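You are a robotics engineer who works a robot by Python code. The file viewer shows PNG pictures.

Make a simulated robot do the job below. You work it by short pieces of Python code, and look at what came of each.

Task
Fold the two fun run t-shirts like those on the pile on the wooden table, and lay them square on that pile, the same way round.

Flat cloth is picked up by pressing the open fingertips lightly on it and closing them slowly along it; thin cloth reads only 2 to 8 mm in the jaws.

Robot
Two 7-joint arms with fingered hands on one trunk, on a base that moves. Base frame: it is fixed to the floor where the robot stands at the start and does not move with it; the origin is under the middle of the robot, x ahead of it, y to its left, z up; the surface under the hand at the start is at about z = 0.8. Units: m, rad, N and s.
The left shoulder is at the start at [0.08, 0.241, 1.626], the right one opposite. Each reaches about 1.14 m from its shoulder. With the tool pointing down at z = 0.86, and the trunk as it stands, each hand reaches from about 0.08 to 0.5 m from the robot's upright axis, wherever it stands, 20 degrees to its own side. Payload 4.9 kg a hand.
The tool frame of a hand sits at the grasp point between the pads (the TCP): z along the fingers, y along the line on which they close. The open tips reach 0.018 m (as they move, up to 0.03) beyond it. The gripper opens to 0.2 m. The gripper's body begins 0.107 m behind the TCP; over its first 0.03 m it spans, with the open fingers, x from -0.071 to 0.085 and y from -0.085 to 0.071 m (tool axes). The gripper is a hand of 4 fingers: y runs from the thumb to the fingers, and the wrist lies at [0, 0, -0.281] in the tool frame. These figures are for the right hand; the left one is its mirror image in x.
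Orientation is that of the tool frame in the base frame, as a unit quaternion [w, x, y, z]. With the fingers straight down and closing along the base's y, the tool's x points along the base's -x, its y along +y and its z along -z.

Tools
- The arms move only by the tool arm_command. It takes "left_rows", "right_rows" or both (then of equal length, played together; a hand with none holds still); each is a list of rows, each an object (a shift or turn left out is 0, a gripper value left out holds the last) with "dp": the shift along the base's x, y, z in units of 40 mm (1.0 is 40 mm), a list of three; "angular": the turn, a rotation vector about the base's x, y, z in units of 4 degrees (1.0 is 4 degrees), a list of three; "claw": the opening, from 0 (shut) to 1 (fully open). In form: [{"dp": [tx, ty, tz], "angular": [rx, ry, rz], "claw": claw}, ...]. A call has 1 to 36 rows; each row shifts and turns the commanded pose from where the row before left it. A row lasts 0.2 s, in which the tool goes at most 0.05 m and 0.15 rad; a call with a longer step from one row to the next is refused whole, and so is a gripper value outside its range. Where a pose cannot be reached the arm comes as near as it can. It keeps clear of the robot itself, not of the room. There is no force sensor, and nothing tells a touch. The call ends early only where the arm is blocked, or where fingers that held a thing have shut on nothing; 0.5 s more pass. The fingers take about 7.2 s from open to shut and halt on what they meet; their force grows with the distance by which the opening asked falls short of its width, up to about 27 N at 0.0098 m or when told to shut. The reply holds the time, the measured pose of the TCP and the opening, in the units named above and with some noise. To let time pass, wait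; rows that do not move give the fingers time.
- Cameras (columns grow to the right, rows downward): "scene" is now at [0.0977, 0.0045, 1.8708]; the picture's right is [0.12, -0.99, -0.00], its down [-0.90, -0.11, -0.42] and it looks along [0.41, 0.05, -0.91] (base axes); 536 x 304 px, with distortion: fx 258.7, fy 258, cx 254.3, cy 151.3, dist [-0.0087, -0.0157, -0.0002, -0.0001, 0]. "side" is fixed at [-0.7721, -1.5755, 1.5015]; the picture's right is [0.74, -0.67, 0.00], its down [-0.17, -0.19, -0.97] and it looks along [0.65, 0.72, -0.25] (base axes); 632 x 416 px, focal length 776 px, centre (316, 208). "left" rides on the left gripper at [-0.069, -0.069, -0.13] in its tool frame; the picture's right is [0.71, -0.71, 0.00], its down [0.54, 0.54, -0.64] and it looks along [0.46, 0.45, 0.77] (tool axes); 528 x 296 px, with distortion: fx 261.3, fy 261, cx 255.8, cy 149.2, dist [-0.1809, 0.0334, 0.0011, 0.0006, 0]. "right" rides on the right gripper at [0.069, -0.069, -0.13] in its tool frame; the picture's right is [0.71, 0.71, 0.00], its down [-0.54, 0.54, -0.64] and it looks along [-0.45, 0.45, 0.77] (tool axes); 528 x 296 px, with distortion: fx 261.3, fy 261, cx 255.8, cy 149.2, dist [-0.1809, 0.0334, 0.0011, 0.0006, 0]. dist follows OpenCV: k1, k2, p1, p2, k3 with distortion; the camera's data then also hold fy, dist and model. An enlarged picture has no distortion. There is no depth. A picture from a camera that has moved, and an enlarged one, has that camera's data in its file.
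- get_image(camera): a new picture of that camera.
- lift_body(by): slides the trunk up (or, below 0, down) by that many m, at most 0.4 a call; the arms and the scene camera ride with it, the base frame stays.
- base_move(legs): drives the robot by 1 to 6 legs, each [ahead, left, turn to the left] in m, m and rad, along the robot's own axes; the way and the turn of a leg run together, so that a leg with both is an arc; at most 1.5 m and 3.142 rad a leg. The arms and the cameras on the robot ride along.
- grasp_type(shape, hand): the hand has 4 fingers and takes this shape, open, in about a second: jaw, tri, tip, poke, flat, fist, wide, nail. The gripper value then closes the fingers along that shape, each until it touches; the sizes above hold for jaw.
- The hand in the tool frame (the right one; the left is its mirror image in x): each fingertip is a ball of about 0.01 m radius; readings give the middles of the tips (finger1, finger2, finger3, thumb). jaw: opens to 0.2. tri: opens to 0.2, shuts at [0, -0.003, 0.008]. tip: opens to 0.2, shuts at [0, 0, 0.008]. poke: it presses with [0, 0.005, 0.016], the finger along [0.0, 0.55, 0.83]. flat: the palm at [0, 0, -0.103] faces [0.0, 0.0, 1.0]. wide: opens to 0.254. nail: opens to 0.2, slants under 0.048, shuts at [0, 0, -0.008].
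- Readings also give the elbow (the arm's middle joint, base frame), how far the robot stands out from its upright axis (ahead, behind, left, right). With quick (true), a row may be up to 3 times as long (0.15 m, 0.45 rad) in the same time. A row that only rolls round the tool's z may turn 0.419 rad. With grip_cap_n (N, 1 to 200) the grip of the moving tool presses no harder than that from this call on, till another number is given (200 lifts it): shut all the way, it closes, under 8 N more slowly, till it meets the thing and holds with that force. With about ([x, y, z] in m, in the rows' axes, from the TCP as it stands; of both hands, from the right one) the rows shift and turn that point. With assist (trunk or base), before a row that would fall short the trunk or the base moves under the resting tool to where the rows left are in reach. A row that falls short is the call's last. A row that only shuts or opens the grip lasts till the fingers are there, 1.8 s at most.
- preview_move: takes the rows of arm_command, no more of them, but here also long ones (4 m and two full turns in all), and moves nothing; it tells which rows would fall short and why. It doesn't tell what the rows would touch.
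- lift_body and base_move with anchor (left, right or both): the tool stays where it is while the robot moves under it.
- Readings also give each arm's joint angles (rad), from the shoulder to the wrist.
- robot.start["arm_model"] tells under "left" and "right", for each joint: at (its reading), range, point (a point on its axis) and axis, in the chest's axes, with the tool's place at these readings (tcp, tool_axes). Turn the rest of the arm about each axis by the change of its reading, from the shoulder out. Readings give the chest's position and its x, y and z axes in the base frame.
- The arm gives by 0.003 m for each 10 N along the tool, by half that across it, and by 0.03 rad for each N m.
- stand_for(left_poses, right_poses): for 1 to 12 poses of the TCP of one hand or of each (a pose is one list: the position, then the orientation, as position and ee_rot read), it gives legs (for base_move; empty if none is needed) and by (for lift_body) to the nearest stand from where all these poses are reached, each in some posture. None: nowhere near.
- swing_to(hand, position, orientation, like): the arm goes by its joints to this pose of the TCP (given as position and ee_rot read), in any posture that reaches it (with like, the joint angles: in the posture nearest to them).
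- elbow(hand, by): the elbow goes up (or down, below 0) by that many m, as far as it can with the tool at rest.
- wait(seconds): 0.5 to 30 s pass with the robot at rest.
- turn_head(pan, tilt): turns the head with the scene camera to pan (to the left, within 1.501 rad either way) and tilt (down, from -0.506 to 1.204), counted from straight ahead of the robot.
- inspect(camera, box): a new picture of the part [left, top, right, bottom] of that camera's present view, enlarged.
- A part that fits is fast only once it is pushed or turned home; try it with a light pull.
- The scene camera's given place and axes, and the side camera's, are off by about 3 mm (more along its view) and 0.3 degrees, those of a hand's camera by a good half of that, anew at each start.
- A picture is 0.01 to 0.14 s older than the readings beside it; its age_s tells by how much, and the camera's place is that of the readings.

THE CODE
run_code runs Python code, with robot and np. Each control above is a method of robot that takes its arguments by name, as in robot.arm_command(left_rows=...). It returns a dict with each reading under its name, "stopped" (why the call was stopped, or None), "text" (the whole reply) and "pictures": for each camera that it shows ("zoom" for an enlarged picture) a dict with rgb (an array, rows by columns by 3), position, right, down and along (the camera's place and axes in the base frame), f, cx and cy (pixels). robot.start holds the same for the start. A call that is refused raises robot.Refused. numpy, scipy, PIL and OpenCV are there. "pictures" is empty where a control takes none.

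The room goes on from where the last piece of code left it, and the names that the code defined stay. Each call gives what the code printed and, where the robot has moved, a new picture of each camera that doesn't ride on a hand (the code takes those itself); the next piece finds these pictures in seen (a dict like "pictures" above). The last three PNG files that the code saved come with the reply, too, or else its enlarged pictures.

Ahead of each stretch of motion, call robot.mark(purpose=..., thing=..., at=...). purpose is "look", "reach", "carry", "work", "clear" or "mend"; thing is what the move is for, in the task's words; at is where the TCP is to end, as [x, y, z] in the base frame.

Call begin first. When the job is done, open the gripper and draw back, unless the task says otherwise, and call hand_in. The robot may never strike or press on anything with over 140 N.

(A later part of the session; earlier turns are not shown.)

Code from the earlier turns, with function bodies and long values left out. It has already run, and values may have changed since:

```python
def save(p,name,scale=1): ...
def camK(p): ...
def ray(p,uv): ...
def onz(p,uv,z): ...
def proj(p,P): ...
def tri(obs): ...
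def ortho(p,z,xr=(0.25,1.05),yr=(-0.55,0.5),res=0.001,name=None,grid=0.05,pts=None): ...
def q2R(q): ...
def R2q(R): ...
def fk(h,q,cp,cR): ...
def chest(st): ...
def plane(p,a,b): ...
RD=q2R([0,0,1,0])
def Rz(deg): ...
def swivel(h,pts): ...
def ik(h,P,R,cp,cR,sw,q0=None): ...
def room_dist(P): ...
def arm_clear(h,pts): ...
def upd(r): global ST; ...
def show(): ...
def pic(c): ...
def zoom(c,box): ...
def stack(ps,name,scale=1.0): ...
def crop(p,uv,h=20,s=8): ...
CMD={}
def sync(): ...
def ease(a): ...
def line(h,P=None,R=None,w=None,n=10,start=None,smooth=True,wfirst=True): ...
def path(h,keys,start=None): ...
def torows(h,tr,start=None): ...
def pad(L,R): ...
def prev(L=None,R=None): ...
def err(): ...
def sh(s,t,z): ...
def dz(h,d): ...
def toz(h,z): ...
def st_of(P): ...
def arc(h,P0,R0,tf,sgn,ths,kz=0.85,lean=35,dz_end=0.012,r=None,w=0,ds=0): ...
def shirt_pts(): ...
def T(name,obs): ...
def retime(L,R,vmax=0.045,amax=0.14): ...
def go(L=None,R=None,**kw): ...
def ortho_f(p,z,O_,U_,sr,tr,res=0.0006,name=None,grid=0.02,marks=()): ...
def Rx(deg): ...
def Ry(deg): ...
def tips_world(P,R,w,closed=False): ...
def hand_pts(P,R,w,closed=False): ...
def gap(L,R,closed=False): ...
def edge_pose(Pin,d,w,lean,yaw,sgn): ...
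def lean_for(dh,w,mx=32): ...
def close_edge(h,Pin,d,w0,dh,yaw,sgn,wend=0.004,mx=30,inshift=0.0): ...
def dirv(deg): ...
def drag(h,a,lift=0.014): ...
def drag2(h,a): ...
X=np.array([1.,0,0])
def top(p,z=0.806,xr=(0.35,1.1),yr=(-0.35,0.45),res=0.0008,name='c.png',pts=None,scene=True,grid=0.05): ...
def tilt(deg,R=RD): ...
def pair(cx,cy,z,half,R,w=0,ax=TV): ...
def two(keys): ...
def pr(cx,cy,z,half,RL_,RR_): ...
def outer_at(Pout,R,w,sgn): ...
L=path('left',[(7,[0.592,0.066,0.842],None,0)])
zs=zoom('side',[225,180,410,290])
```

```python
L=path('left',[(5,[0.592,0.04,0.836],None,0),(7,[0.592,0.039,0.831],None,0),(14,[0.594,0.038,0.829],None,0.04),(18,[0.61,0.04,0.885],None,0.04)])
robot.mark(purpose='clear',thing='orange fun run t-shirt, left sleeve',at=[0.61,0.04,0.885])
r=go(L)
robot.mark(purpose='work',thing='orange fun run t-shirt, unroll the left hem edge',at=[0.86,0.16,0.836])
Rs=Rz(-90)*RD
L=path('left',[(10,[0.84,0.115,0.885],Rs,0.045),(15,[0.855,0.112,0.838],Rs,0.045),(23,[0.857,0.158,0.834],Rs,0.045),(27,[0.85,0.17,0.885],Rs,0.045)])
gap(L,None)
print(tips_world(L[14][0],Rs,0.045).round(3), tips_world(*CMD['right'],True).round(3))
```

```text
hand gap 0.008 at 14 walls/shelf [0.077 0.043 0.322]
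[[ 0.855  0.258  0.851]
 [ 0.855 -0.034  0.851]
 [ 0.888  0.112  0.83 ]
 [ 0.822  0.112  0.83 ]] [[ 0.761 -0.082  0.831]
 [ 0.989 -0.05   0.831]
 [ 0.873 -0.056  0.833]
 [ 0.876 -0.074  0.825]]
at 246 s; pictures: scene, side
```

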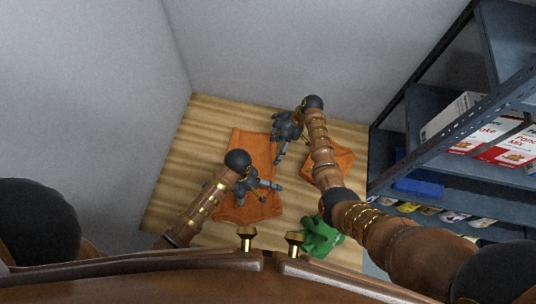

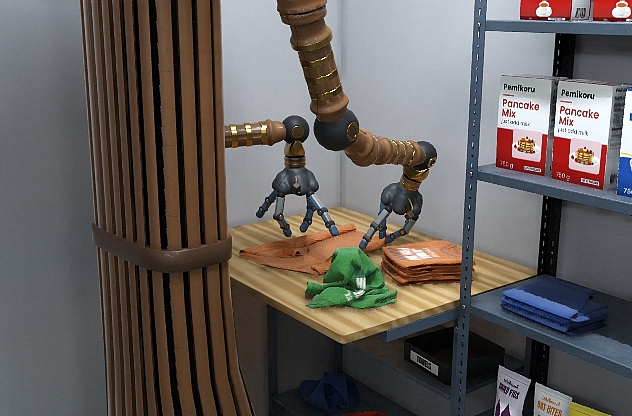

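```python
Rs=Rz(-104)*RD
L=path('left',[(10,[0.84,0.118,0.885],Rs,0.04),(15,[0.86,0.114,0.838],Rs,0.04),(23,[0.862,0.160,0.834],Rs,0.04),(27,[0.85,0.175,0.885],Rs,0.04)])
gap(L,None)
if prev(L):
    r=go(L); err()
stack([pic('left'),pic('right')],'a.png',1.3)
zs=zoom('side',[225,180,410,290]);save(zs,'b.png',1.6)
top(zoom('scene',[150,85,330,240]),0.808,xr=(0.45,1.0),yr=(-0.15,0.35),res=0.0006,name='c.png',grid=0.02)
```

```text
hand gap 0.033 at 5 walls/shelf [0.073 0.043 0.322]
every row is in reach
left fingertips at the last pose, as now bent (base frame): [[0.816, 0.034, 0.898], [0.88, 0.168, 0.877], [0.885, 0.316, 0.898], [0.821, 0.182, 0.877]]
left meas-cmd mm [-0.1  0.  -0.1] deg [-0.2 -0.1  0.1] w 0.0406 tips [[-0.1451, 0.0003, -0.0129], [0.0005, 0.0302, 0.008], [0.1448, 0.0007, -0.0128], [0.0001, -0.0294, 0.0086]]
right meas-cmd mm [ 0.6 -0.7  0.6] deg [ 0.2  0.1 -0. ] w 0.0 tips [[0.1145, -0.0001, 0.0067], [0.0011, 0.0083, 0.0124], [-0.1151, -0.0003, 0.006], [-0.0008, -0.0104, 0.0092]]
at 256 s; pictures: scene, side, a.png, b.png, c.png
```

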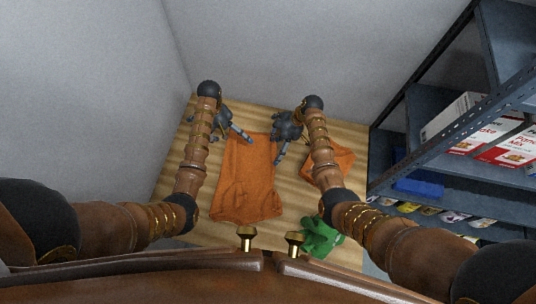

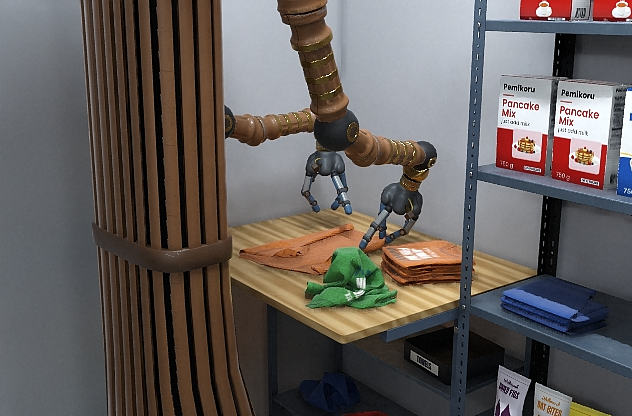

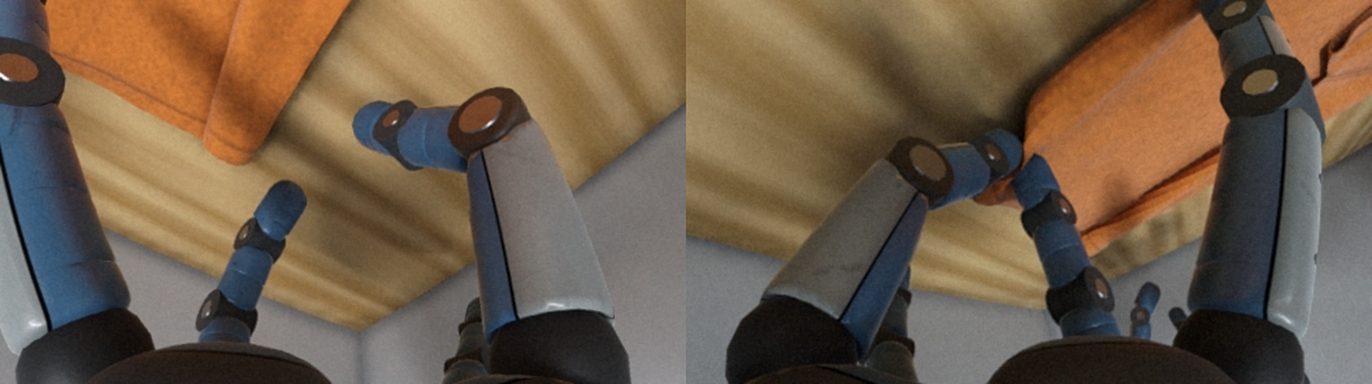

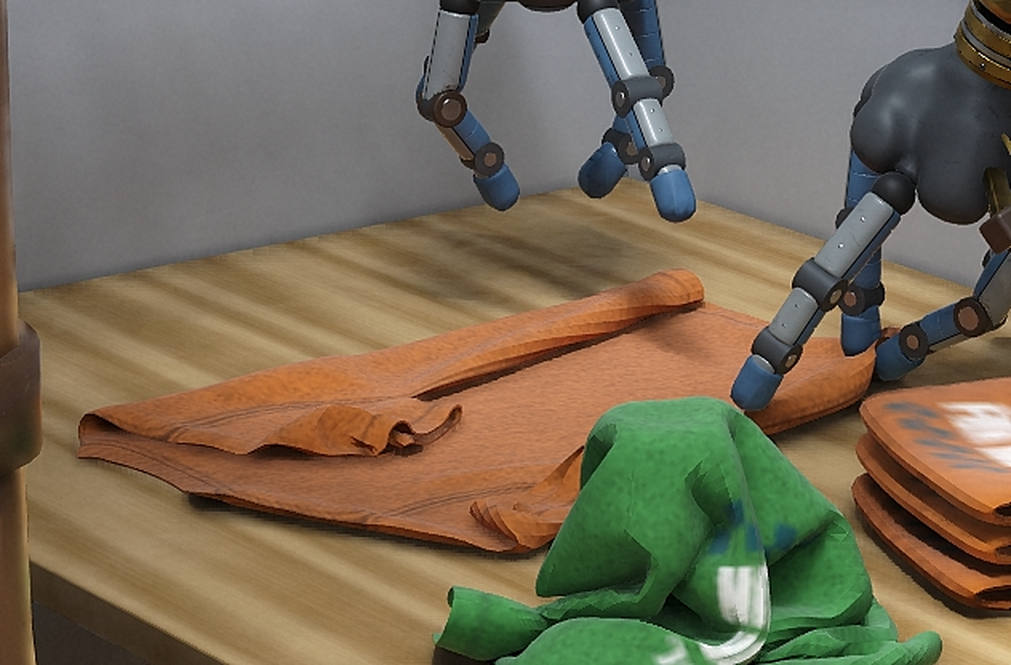

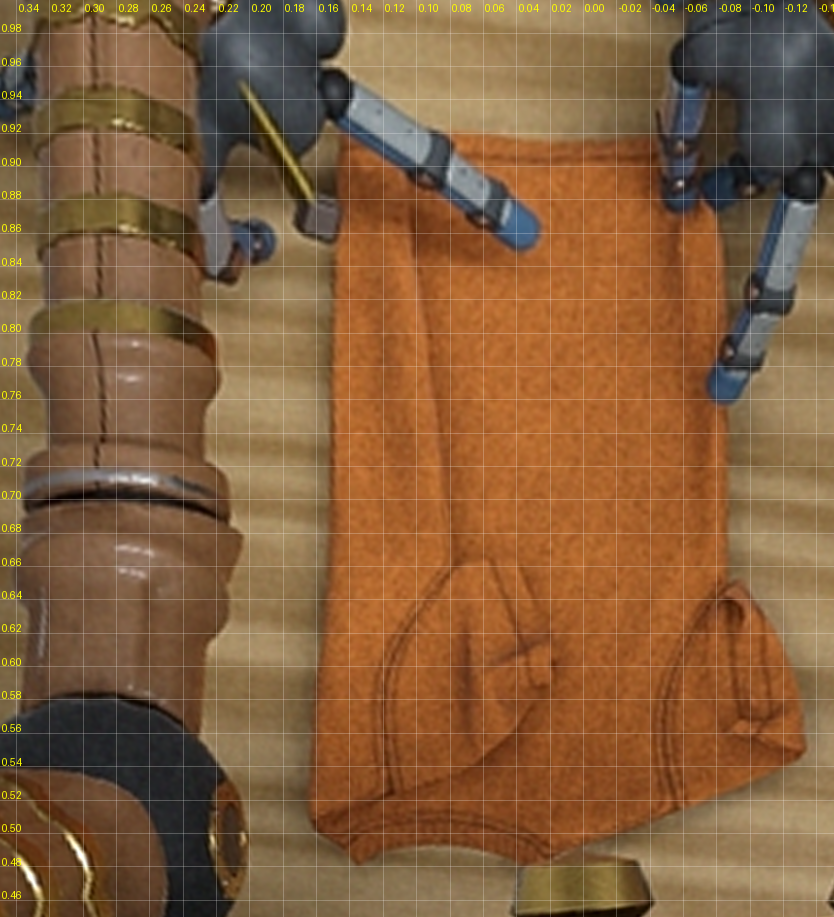

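```python
robot.mark(purpose='reach',thing='orange fun run t-shirt, right sleeve',at=[0.592,-0.1,0.8225])
RL=Rz(-80)*RD
L=path('left',[(7,[0.68,0.09,0.90],Rz(-92)*RD,0.036),(14,[0.592,-0.095,0.865],RL,0.036)])
gap(L,None)
if prev(L):
    r=go(L); err(); show()
Lp=pic('left')
save(zoom('left',[110,0,400,190]),'a.png',1.6)
ortho(Lp,0.812,xr=(0.5,0.7),yr=(-0.2,0.0),res=0.0003,name='c.png',grid=0.02)
zs=zoom('side',[280,215,400,295]);save(zs,'b.png',1.6)
```

```text
hand gap 0.071 at 5 walls/shelf [0.076 0.043 0.234]
every row is in reach
left fingertips at the last pose, as now bent (base frame): [[0.618, -0.238, 0.878], [0.622, -0.09, 0.857], [0.567, 0.048, 0.878], [0.563, -0.1, 0.857]]
left meas-cmd mm [ 0.5 -0.7  0.3] deg [ 0.3 -0.1 -0.2] w 0.0378 tips [[-0.1445, 0.0004, -0.0114], [-0.0001, 0.028, 0.0084], [0.146, 0.0012, -0.0136], [-0.0004, -0.0282, 0.0081]]
right meas-cmd mm [ 0.6 -1.   0.7] deg [ 0.2  0.1 -0. ] w 0.0 tips [[0.1145, -0.0001, 0.0067], [0.0004, 0.0073, 0.0121], [-0.1151, -0.0003, 0.006], [-0.0008, -0.0104, 0.0092]]
left [ 0.5925 -0.0957  0.8653] w 0.0378 zax [ 0.    0.01 -1.  ] q [-0.62 -0.13 -0.18  1.72 -0.03 -1.6   0.96] elb [0.297, 0.196, 1.177] sw -2 clr [0.181, 0.431, 0.341]
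right [ 0.8756 -0.069   0.8367] w 0.0 zax [-0.06  0.41 -0.91] q [-0.29  0.34  0.17  1.04  0.37 -1.38 -1.65] elb [0.496, -0.243, 1.217] sw -4 clr [0.529, 0.126, 0.204]
t 259.9 base [0.2391, -0.0476, 0.001] chest [0.2402, -0.0493, 1.6259]
at 260 s; pictures: scene, side, a.png, c.png, b.png
```

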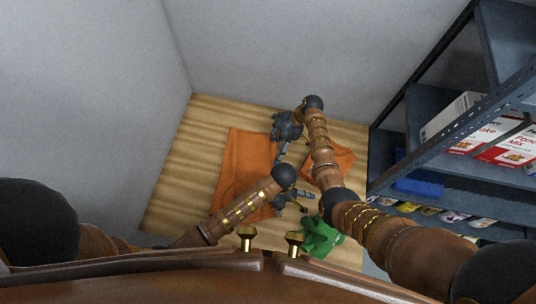

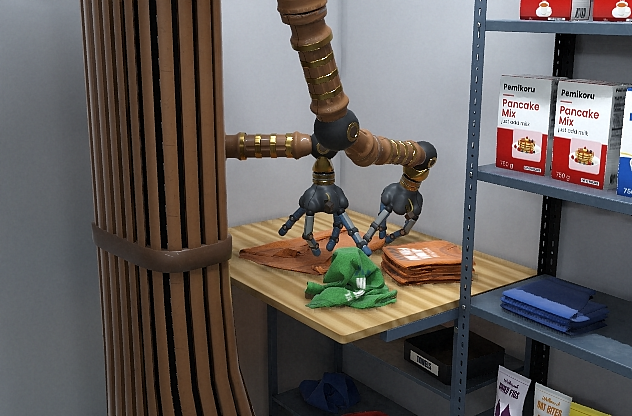

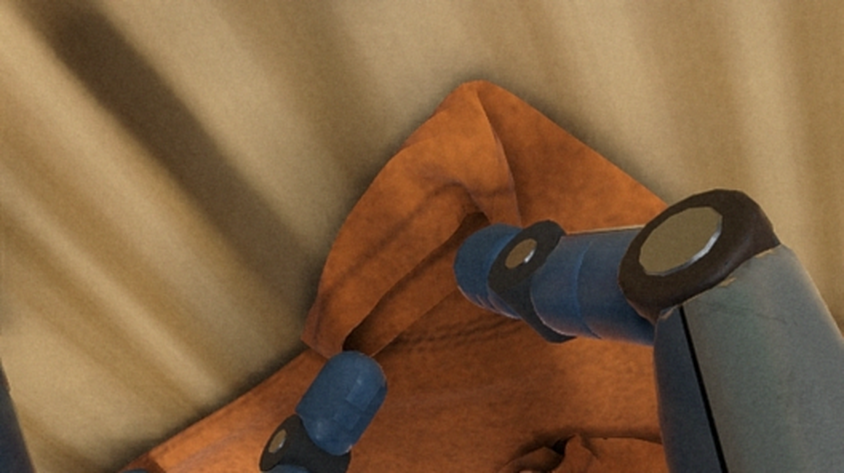

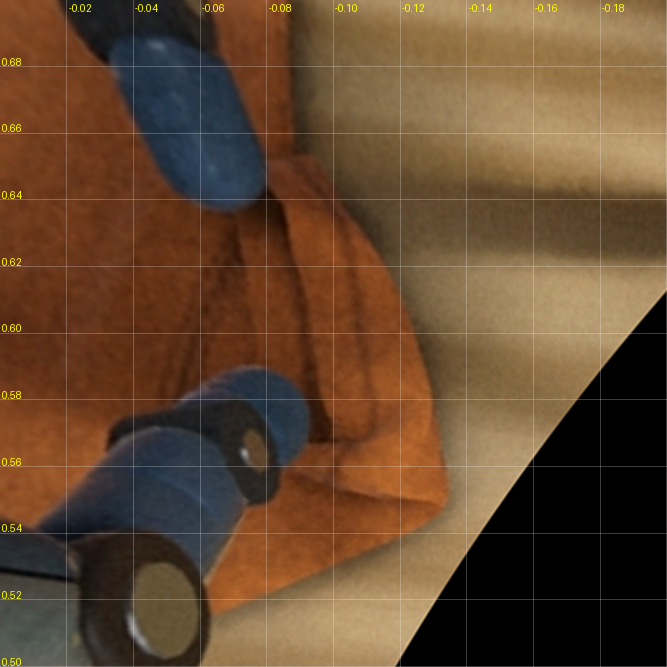

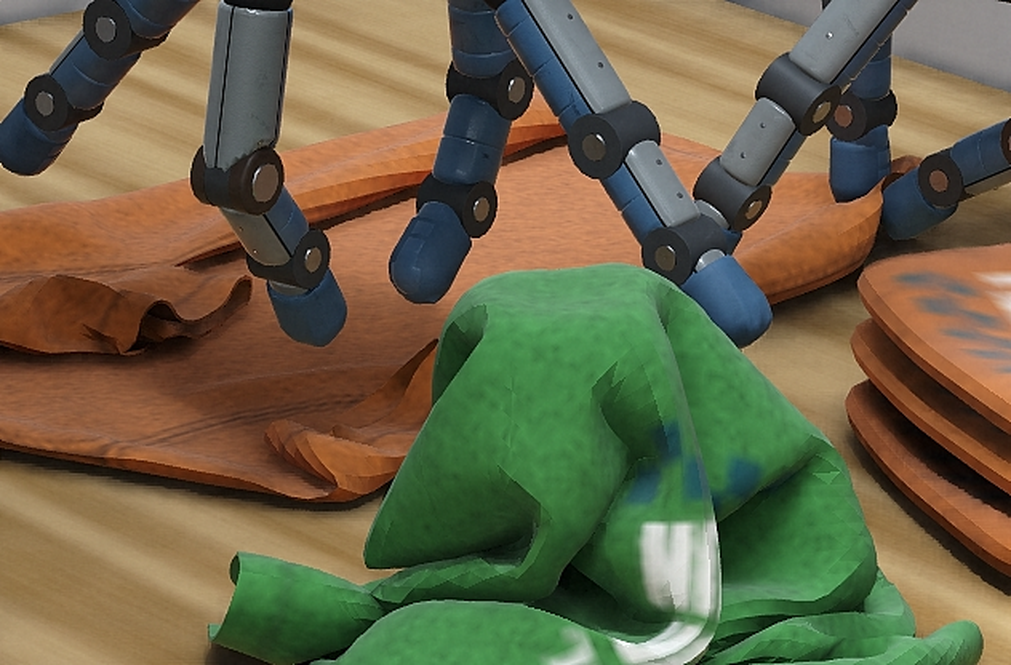

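```python
PL=np.array([0.59,-0.106,0.822])
L=path('left',[(3,PL+[0,0,0.02],None,0.034),(7,PL,None,0.034),(8,PL,None,0.034)])
L+=line('left',PL-0.006*X,w=0,n=7,smooth=False,start=L[-1]); L+=[L[-1]]*2
r=go(L); err()
A=zoom('left',[130,20,400,200])
robot.mark(purpose='work',thing='orange fun run t-shirt, fold right side in',at=[0.585,0.09,0.84])
L=path('left',[(3,[0.584,-0.103,0.848],None,0),(8,[0.584,-0.05,0.885],Rz(-84)*RD,0),(12,[0.584,0.0,0.893],Rz(-88)*RD,0)])
R=path('right',[(3,[0.876,-0.064,0.85],Rz(7)*RD*Rx(-18),0),(8,[0.877,-0.045,0.872],Rz(4)*RD*Rx(-4),0),(12,[0.878,-0.018,0.875],Rz(1)*RD*Rx(10),0)])
gap(L,R,True)
r=go(L,R); err()
stack([A,pic('left'),pic('right')],'a.png',1.3)
zs=zoom('side',[225,180,410,290]);save(zs,'b.png',1.6)
```

```text
left meas-cmd mm [ 2.2 -0.6  2.1] deg [-0.1 -0.2 -0.1] w 0.0 tips [[-0.116, 0.0002, 0.0074], [0.0005, 0.0097, 0.012], [0.1171, 0.0002, 0.0061], [0.0, -0.0076, 0.01]]
right meas-cmd mm [ 0.5 -1.1  0.7] deg [ 0.2  0.1 -0. ] w 0.0 tips [[0.1145, -0.0001, 0.0067], [0.0006, 0.0073, 0.0124], [-0.1151, -0.0003, 0.006], [-0.0008, -0.0104, 0.0092]]
hand gap 0.131 at 0 walls/shelf [0.3   0.073 0.257]
left meas-cmd mm [0.6 0.7 0.3] deg [ 0.2 -0.2  0.3] w 0.0 tips [[-0.1153, -0.0011, 0.0074], [-0.0004, 0.0092, 0.011], [0.1154, 0.0006, 0.0061], [0.0, -0.0076, 0.01]]
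right meas-cmd mm [ 0.6 -0.7  1.6] deg [-0.3  0.1  0.1] w 0.0 tips [[0.1145, -0.0001, 0.0067], [0.0006, 0.0073, 0.0124], [-0.1151, -0.0003, 0.006], [-0.0008, -0.0104, 0.0092]]
at 269 s; pictures: scene, side, a.png, b.png
```

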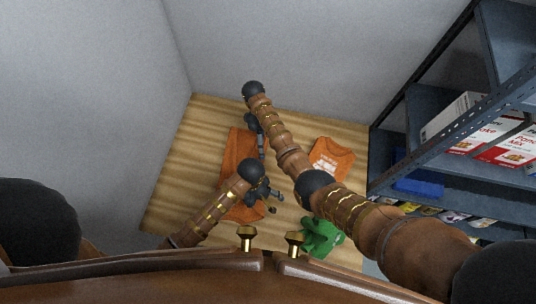

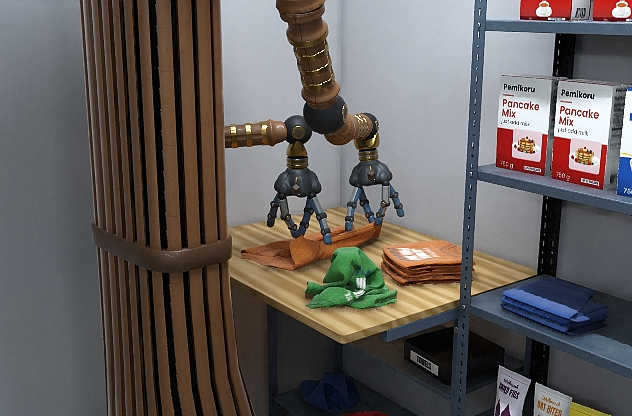

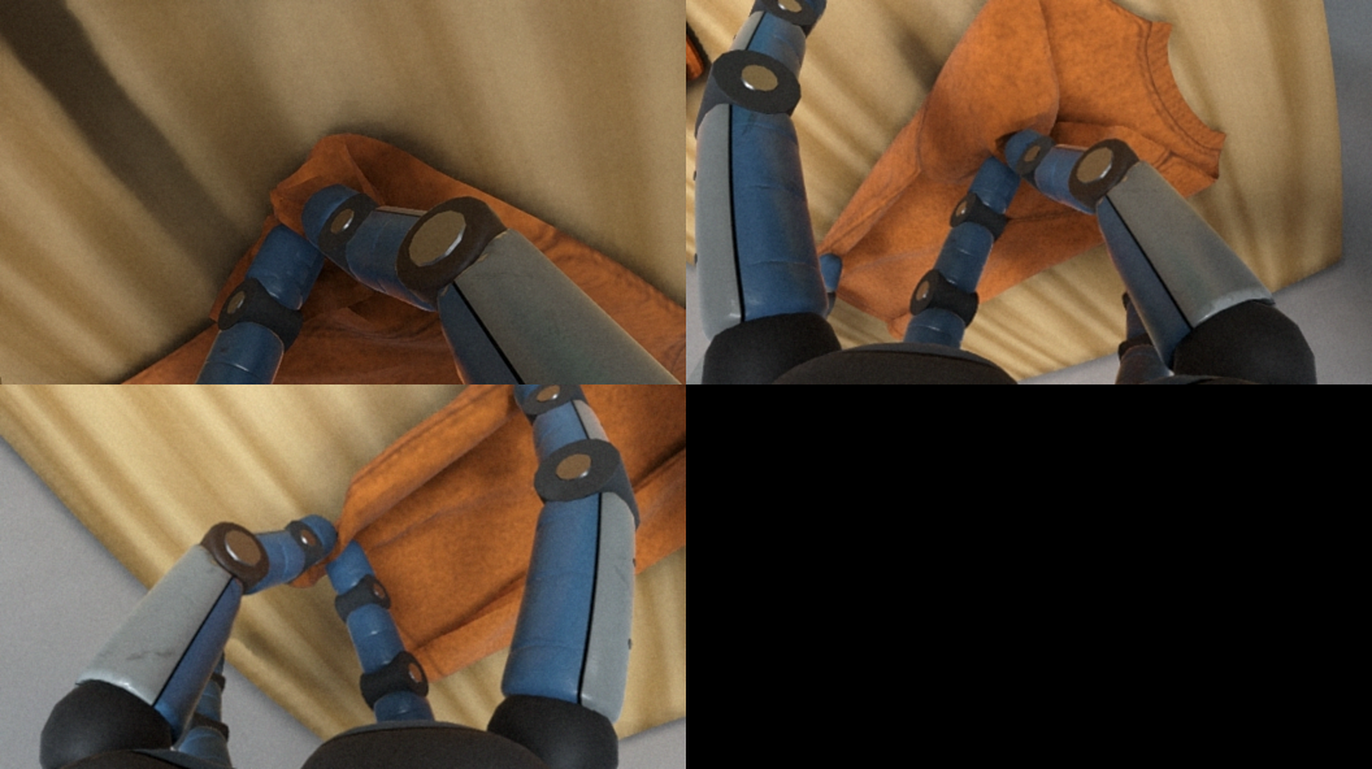

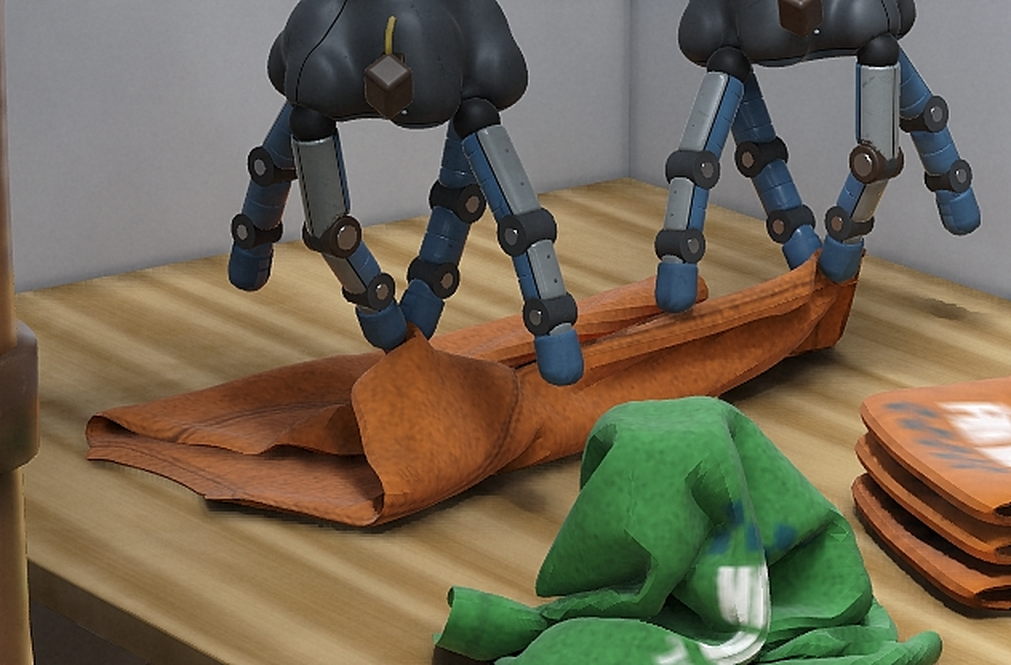

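```python
L=path('left',[(6,[0.584,0.055,0.878],None,0),(11,[0.584,0.082,0.846],None,0)])
R=path('right',[(6,[0.878,0.012,0.864],Rz(0)*RD*Rx(18),0),(11,[0.877,0.026,0.840],Rz(0)*RD*Rx(22),0)])
gap(L,R,True)
if prev(L,R):
    r=go(L,R); err(); show()
stack([pic('left'),pic('right')],'a.png',1.3)
zs=zoom('side',[225,180,410,290]);save(zs,'b.png',1.6)
top(zoom('scene',[150,85,330,240]),0.808,xr=(0.45,1.0),yr=(-0.15,0.35),res=0.0006,name='c.png',grid=0.02)
```

```text
hand gap 0.143 at 0 walls/shelf [0.219 0.073 0.364]
right hand would fall short: row 10 (row 10: the arm is stretched; short by 0.007 m and 0.017 rad; the last pose is in reach with the trunk moved by -0.15 m; with assist the robot looks for a place from which the rows are in reach)
left fingertips at the last pose, as now bent (base frame): [[0.588, -0.033, 0.839], [0.593, 0.082, 0.835], [0.58, 0.197, 0.84], [0.576, 0.082, 0.836]]
right fingertips at the last pose, as now bent (base frame): [[0.763, 0.023, 0.835], [0.877, 0.028, 0.827], [0.994, 0.023, 0.836], [0.878, 0.012, 0.836]]
at 269 s; pictures: scene, side, a.png, b.png, c.png
```

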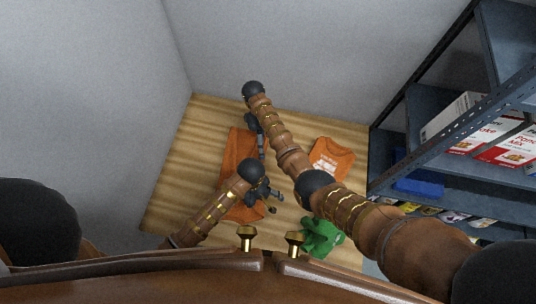

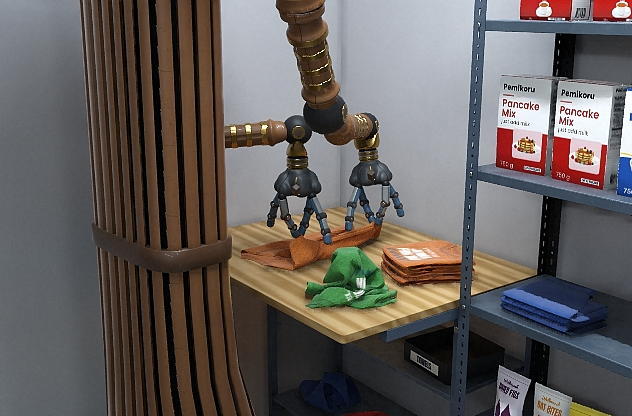

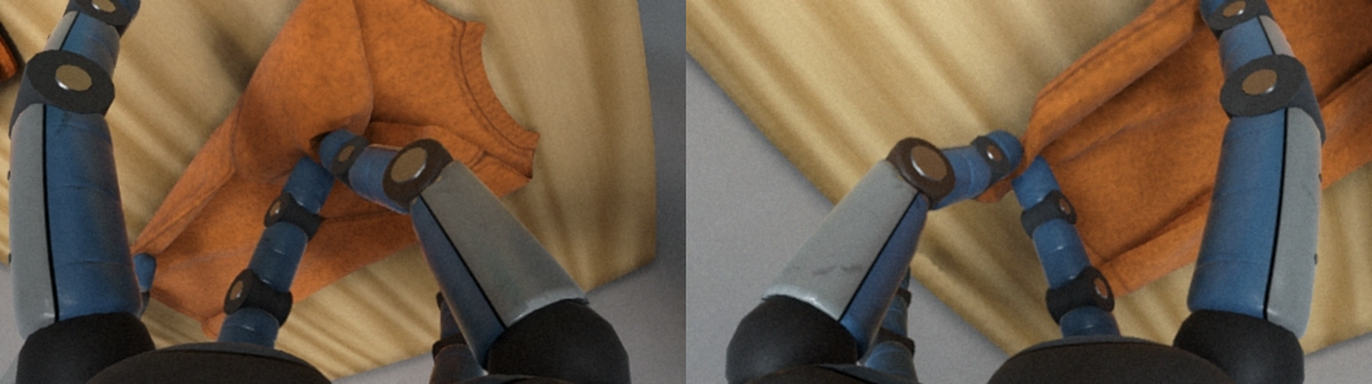

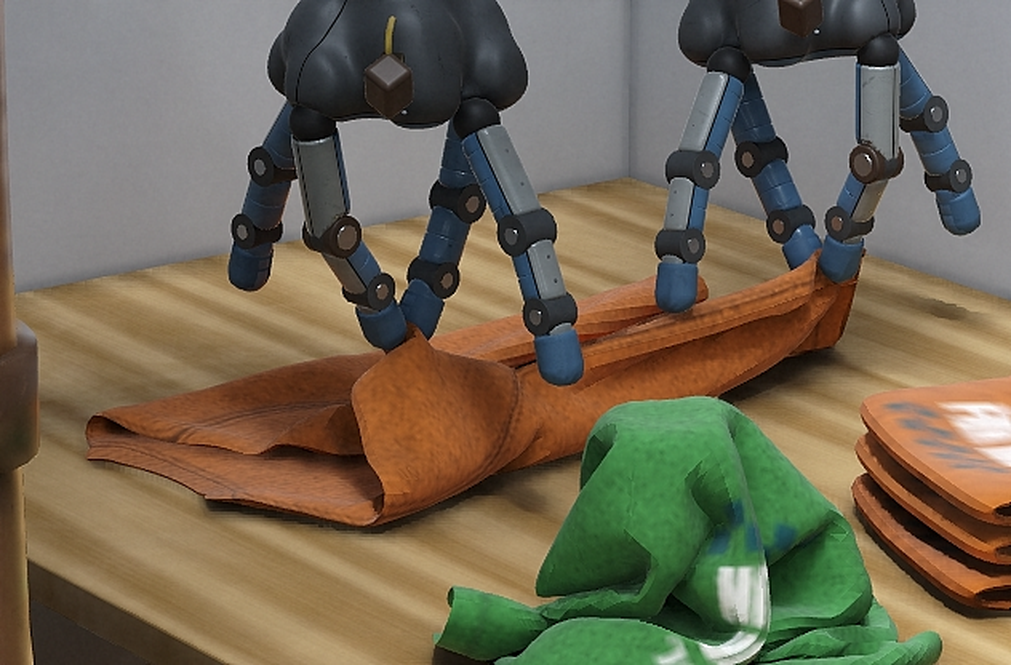

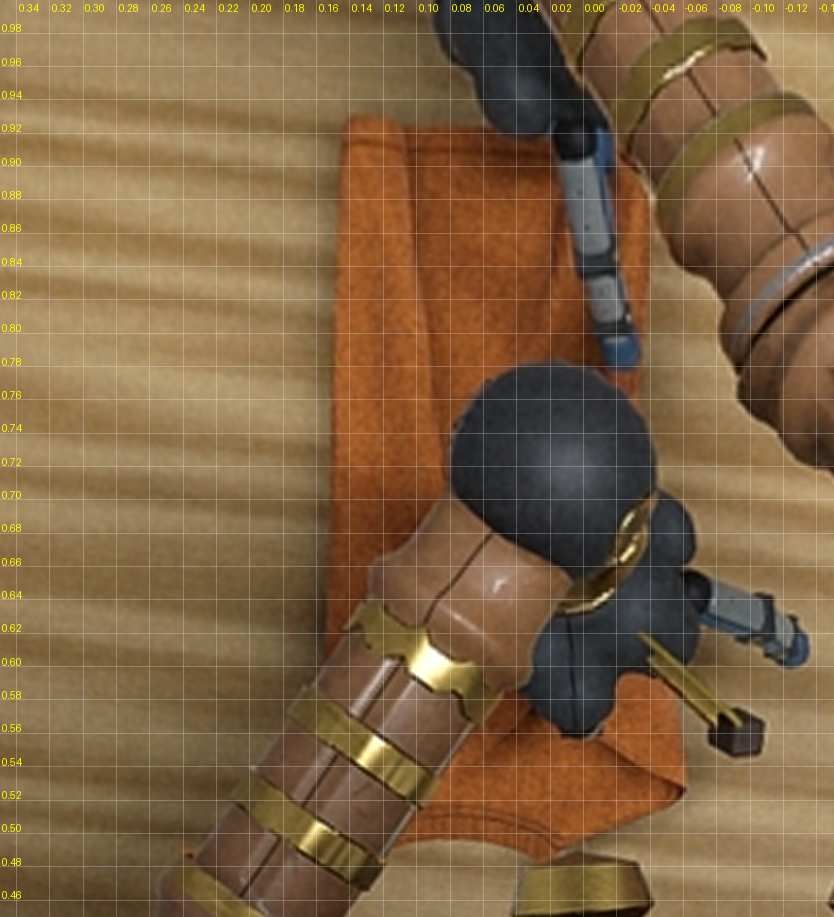

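```python
L=path('left',[(6,[0.580,0.058,0.878],None,0),(11,[0.579,0.086,0.846],None,0)])
R=path('right',[(6,[0.877,0.008,0.864],Rz(0)*RD*Rx(12),0),(11,[0.876,0.020,0.840],Rz(0)*RD*Rx(13),0)])
if prev(L,R):
    r=go(L,R); err(); show()
stack([pic('left'),pic('right')],'a.png',1.3)
zs=zoom('side',[225,180,410,290]);save(zs,'b.png',1.6)
top(zoom('scene',[150,85,330,240]),0.808,xr=(0.45,1.0),yr=(-0.15,0.35),res=0.0006,name='c.png',grid=0.02)
```

```text
every row is in reach
left fingertips at the last pose, as now bent (base frame): [[0.583, -0.029, 0.839], [0.588, 0.086, 0.835], [0.575, 0.201, 0.84], [0.571, 0.086, 0.836]]
right fingertips at the last pose, as now bent (base frame): [[0.762, 0.018, 0.834], [0.876, 0.025, 0.828], [0.993, 0.018, 0.835], [0.877, 0.007, 0.834]]
left meas-cmd mm [0.2 0.3 0.2] deg [0.2 0.  0.3] w 0.0 tips [[-0.1153, -0.0011, 0.0074], [0.0014, 0.0094, 0.0116], [0.1154, 0.0006, 0.0061], [0.0, -0.0076, 0.01]]
right meas-cmd mm [ 0.7 -0.3  0.8] deg [0.1 0.1 0.2] w 0.0 tips [[0.1145, -0.0001, 0.0067], [0.0006, 0.0073, 0.0124], [-0.1151, -0.0003, 0.006], [-0.0008, -0.0104, 0.0092]]
left [0.5792 0.0863 0.8462] w 0.0 zax [-0.  0. -1.] q [-0.54 -0.38  0.09  1.89  0.03 -1.51  0.48] elb [0.206, 0.26, 1.195] sw 4 clr [0.131, 0.46, 0.524]
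right [0.8767 0.0197 0.8408] w 0.0 zax [-0.   -0.22 -0.97] q [-0.56  0.61 -0.05  0.65 -0.16 -1.39 -0.93] elb [0.559, -0.133, 1.282] sw 2 clr [0.266, 0.164, 0.288]
t 272.4 base [0.2391, -0.0476, 0.001] chest [0.24, -0.0472, 1.6256]
at 274 s; pictures: scene, side, a.png, b.png, c.png
```

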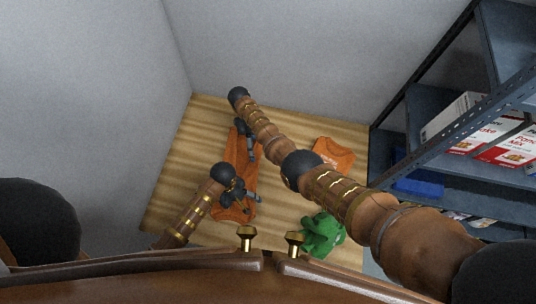

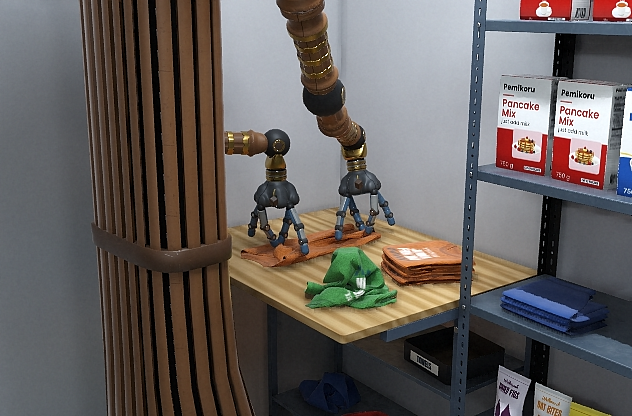

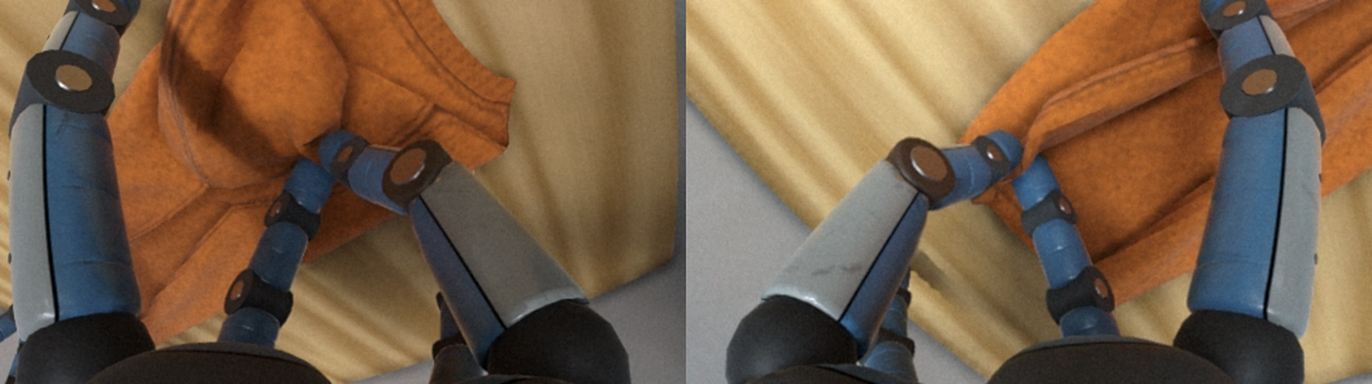

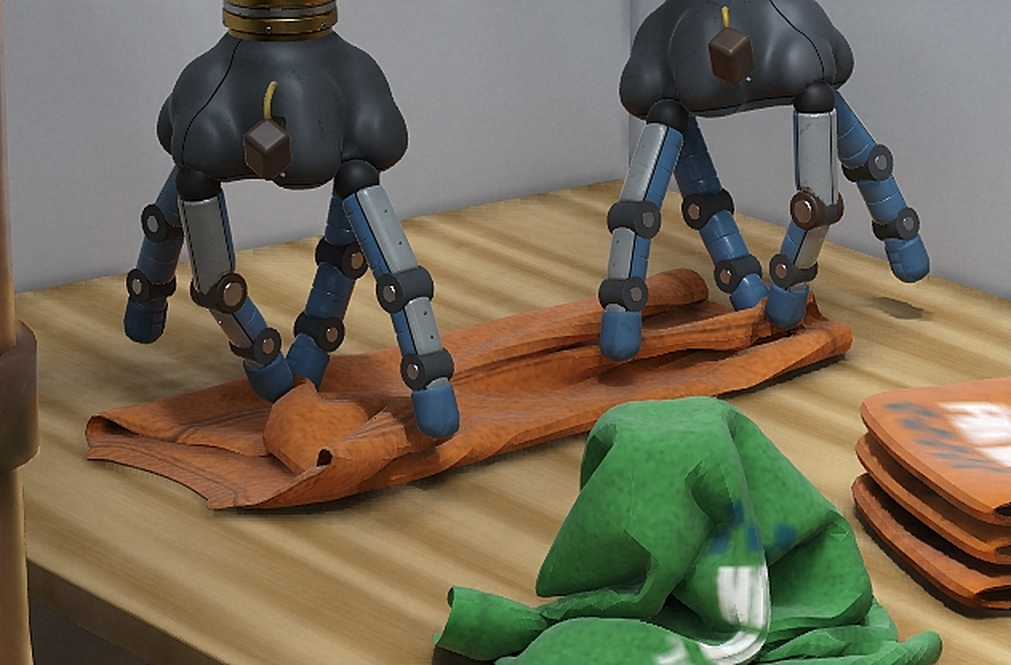

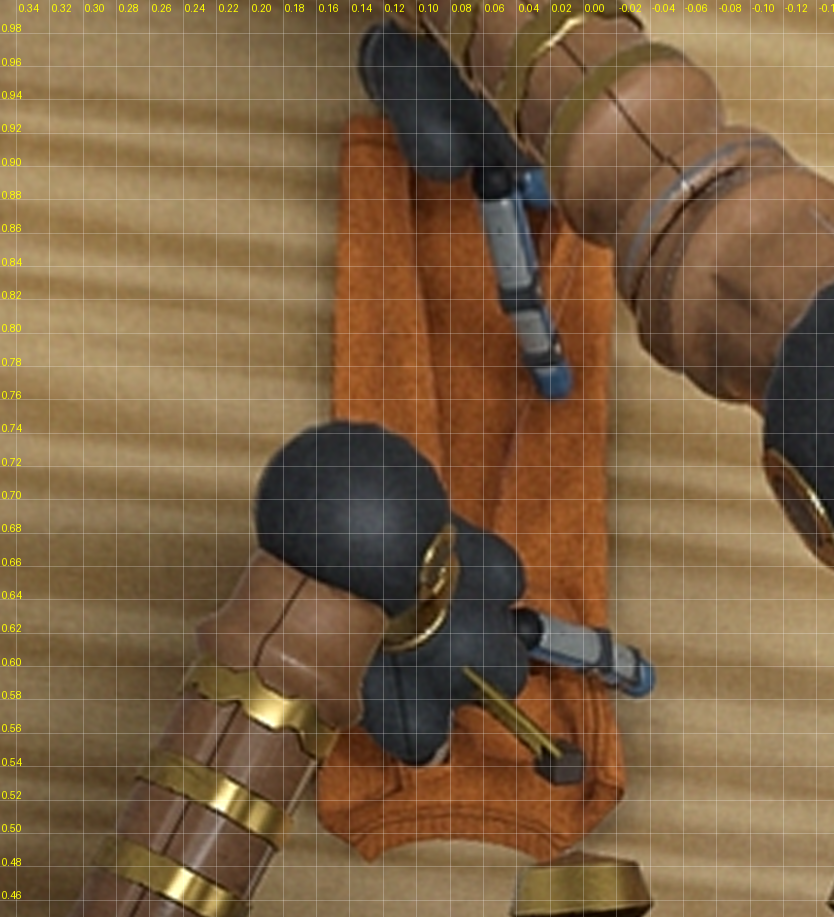

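```python
show()
s=zoom('scene',[150,85,330,240])
top(s,0.808,xr=(0.45,1.0),yr=(-0.15,0.35),res=0.0006,name='c.png',grid=0.02)
sd=zoom('side',[225,180,410,290]); save(sd,'b.png',1)
stack([pic('left'),pic('right')],'a.png',1.6)
```

```text
left [0.5792 0.0863 0.8462] w 0.0 zax [-0.  0. -1.] q [-0.54 -0.38  0.09  1.89  0.03 -1.51  0.48] elb [0.206, 0.26, 1.195] sw 4 clr [0.131, 0.46, 0.524]
right [0.8767 0.0197 0.8408] w 0.0 zax [-0.   -0.22 -0.97] q [-0.56  0.61 -0.05  0.65 -0.16 -1.39 -0.93] elb [0.559, -0.133, 1.282] sw 2 clr [0.266, 0.164, 0.288]
t 272.4 base [0.2391, -0.0476, 0.001] chest [0.24, -0.0472, 1.6256]
at 278 s; pictures: c.png, b.png, a.png
```

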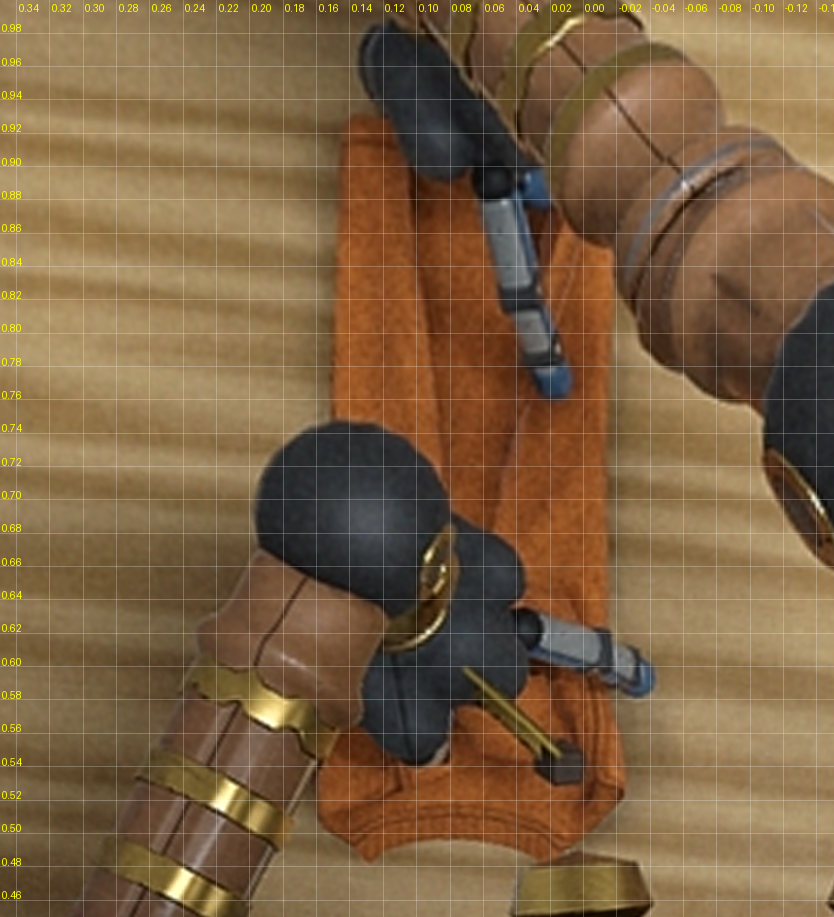

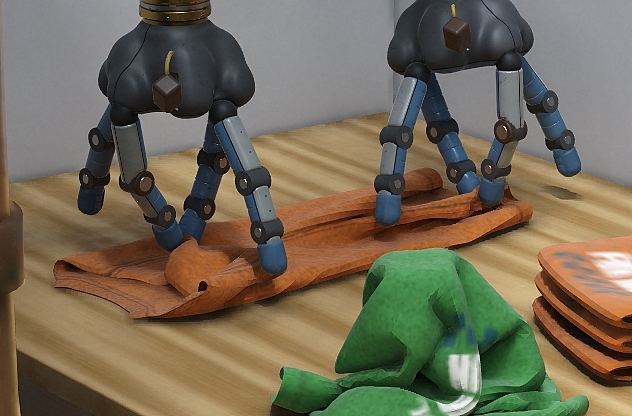

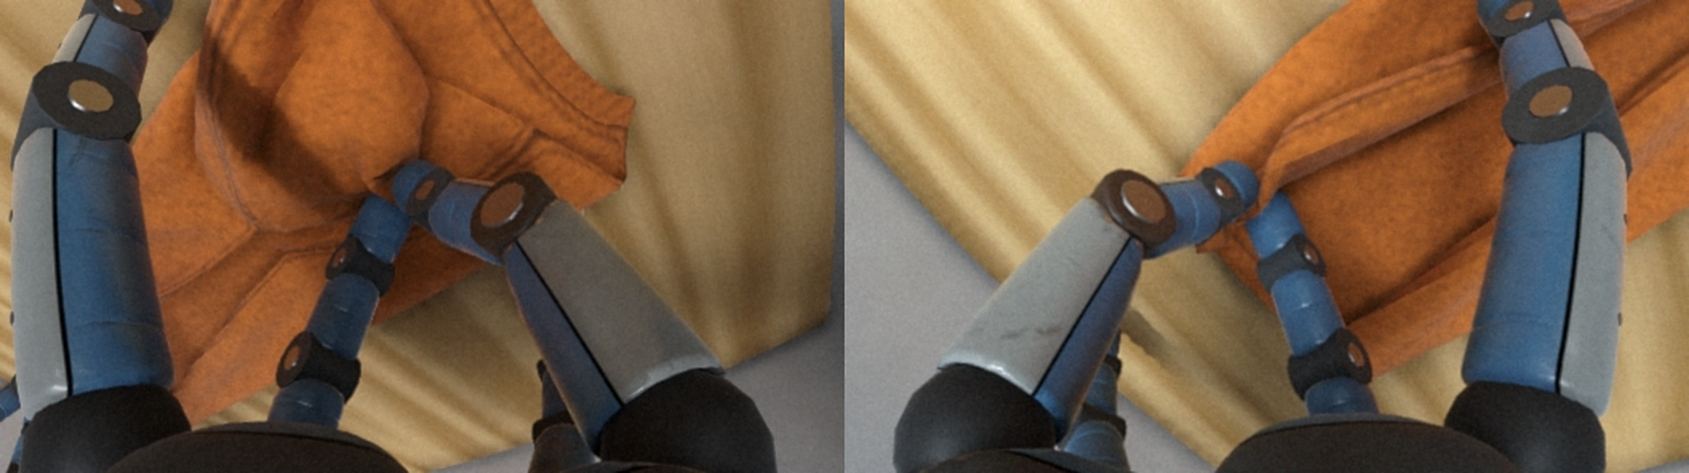

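```python
a=zoom('left',[80,0,420,220]); save(a,'a.png',1.8)
b=zoom('side',[235,225,325,275]); save(b,'b.png',1.5)
c=zoom('scene',[195,165,275,225]); save(c,'c.png',1.6)
```

```text
at 282 s; pictures: a.png, b.png, c.png
```

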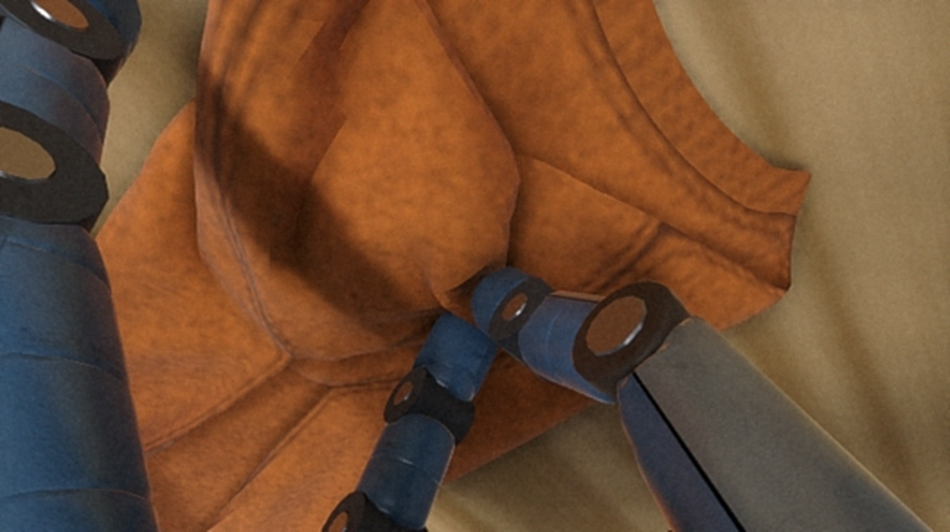

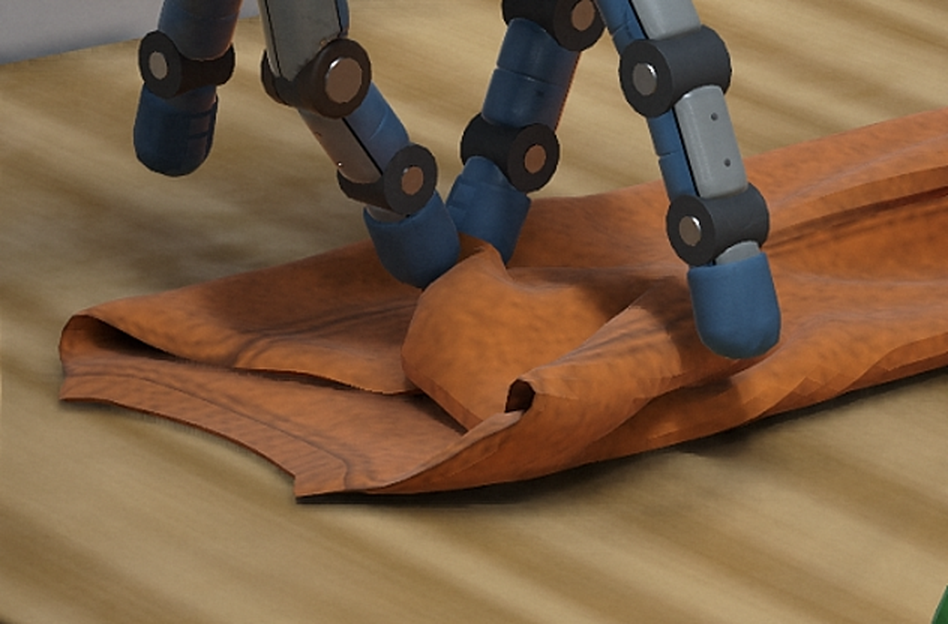

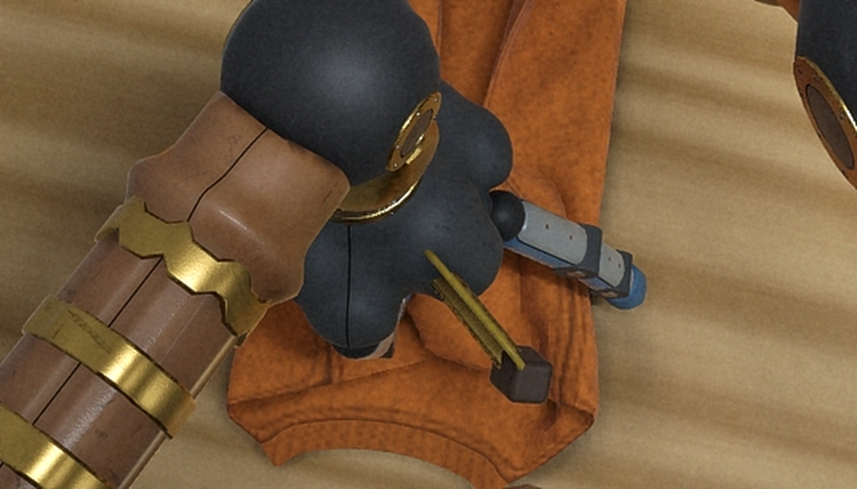

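```python
robot.mark(purpose='work',thing='orange t-shirt, right sleeve',at=[0.578,0.118,0.846])
L=line('left',[0.578,0.118,0.846],n=6)
gap(L,None,True)
go(L,None); 
a=zoom('left',[80,0,420,220]); save(a,'a.png',1.8)
b=zoom('side',[235,225,325,275]); save(b,'b.png',1.5)
top(zoom('scene',[150,85,330,240]),0.808,xr=(0.45,1.0),yr=(-0.15,0.35),res=0.0006,name='c.png',grid=0.02)
```

```text
hand gap 0.155 at 0 walls/shelf [0.183 0.078 0.449]
at 285 s; pictures: scene, side, a.png, b.png, c.png
```

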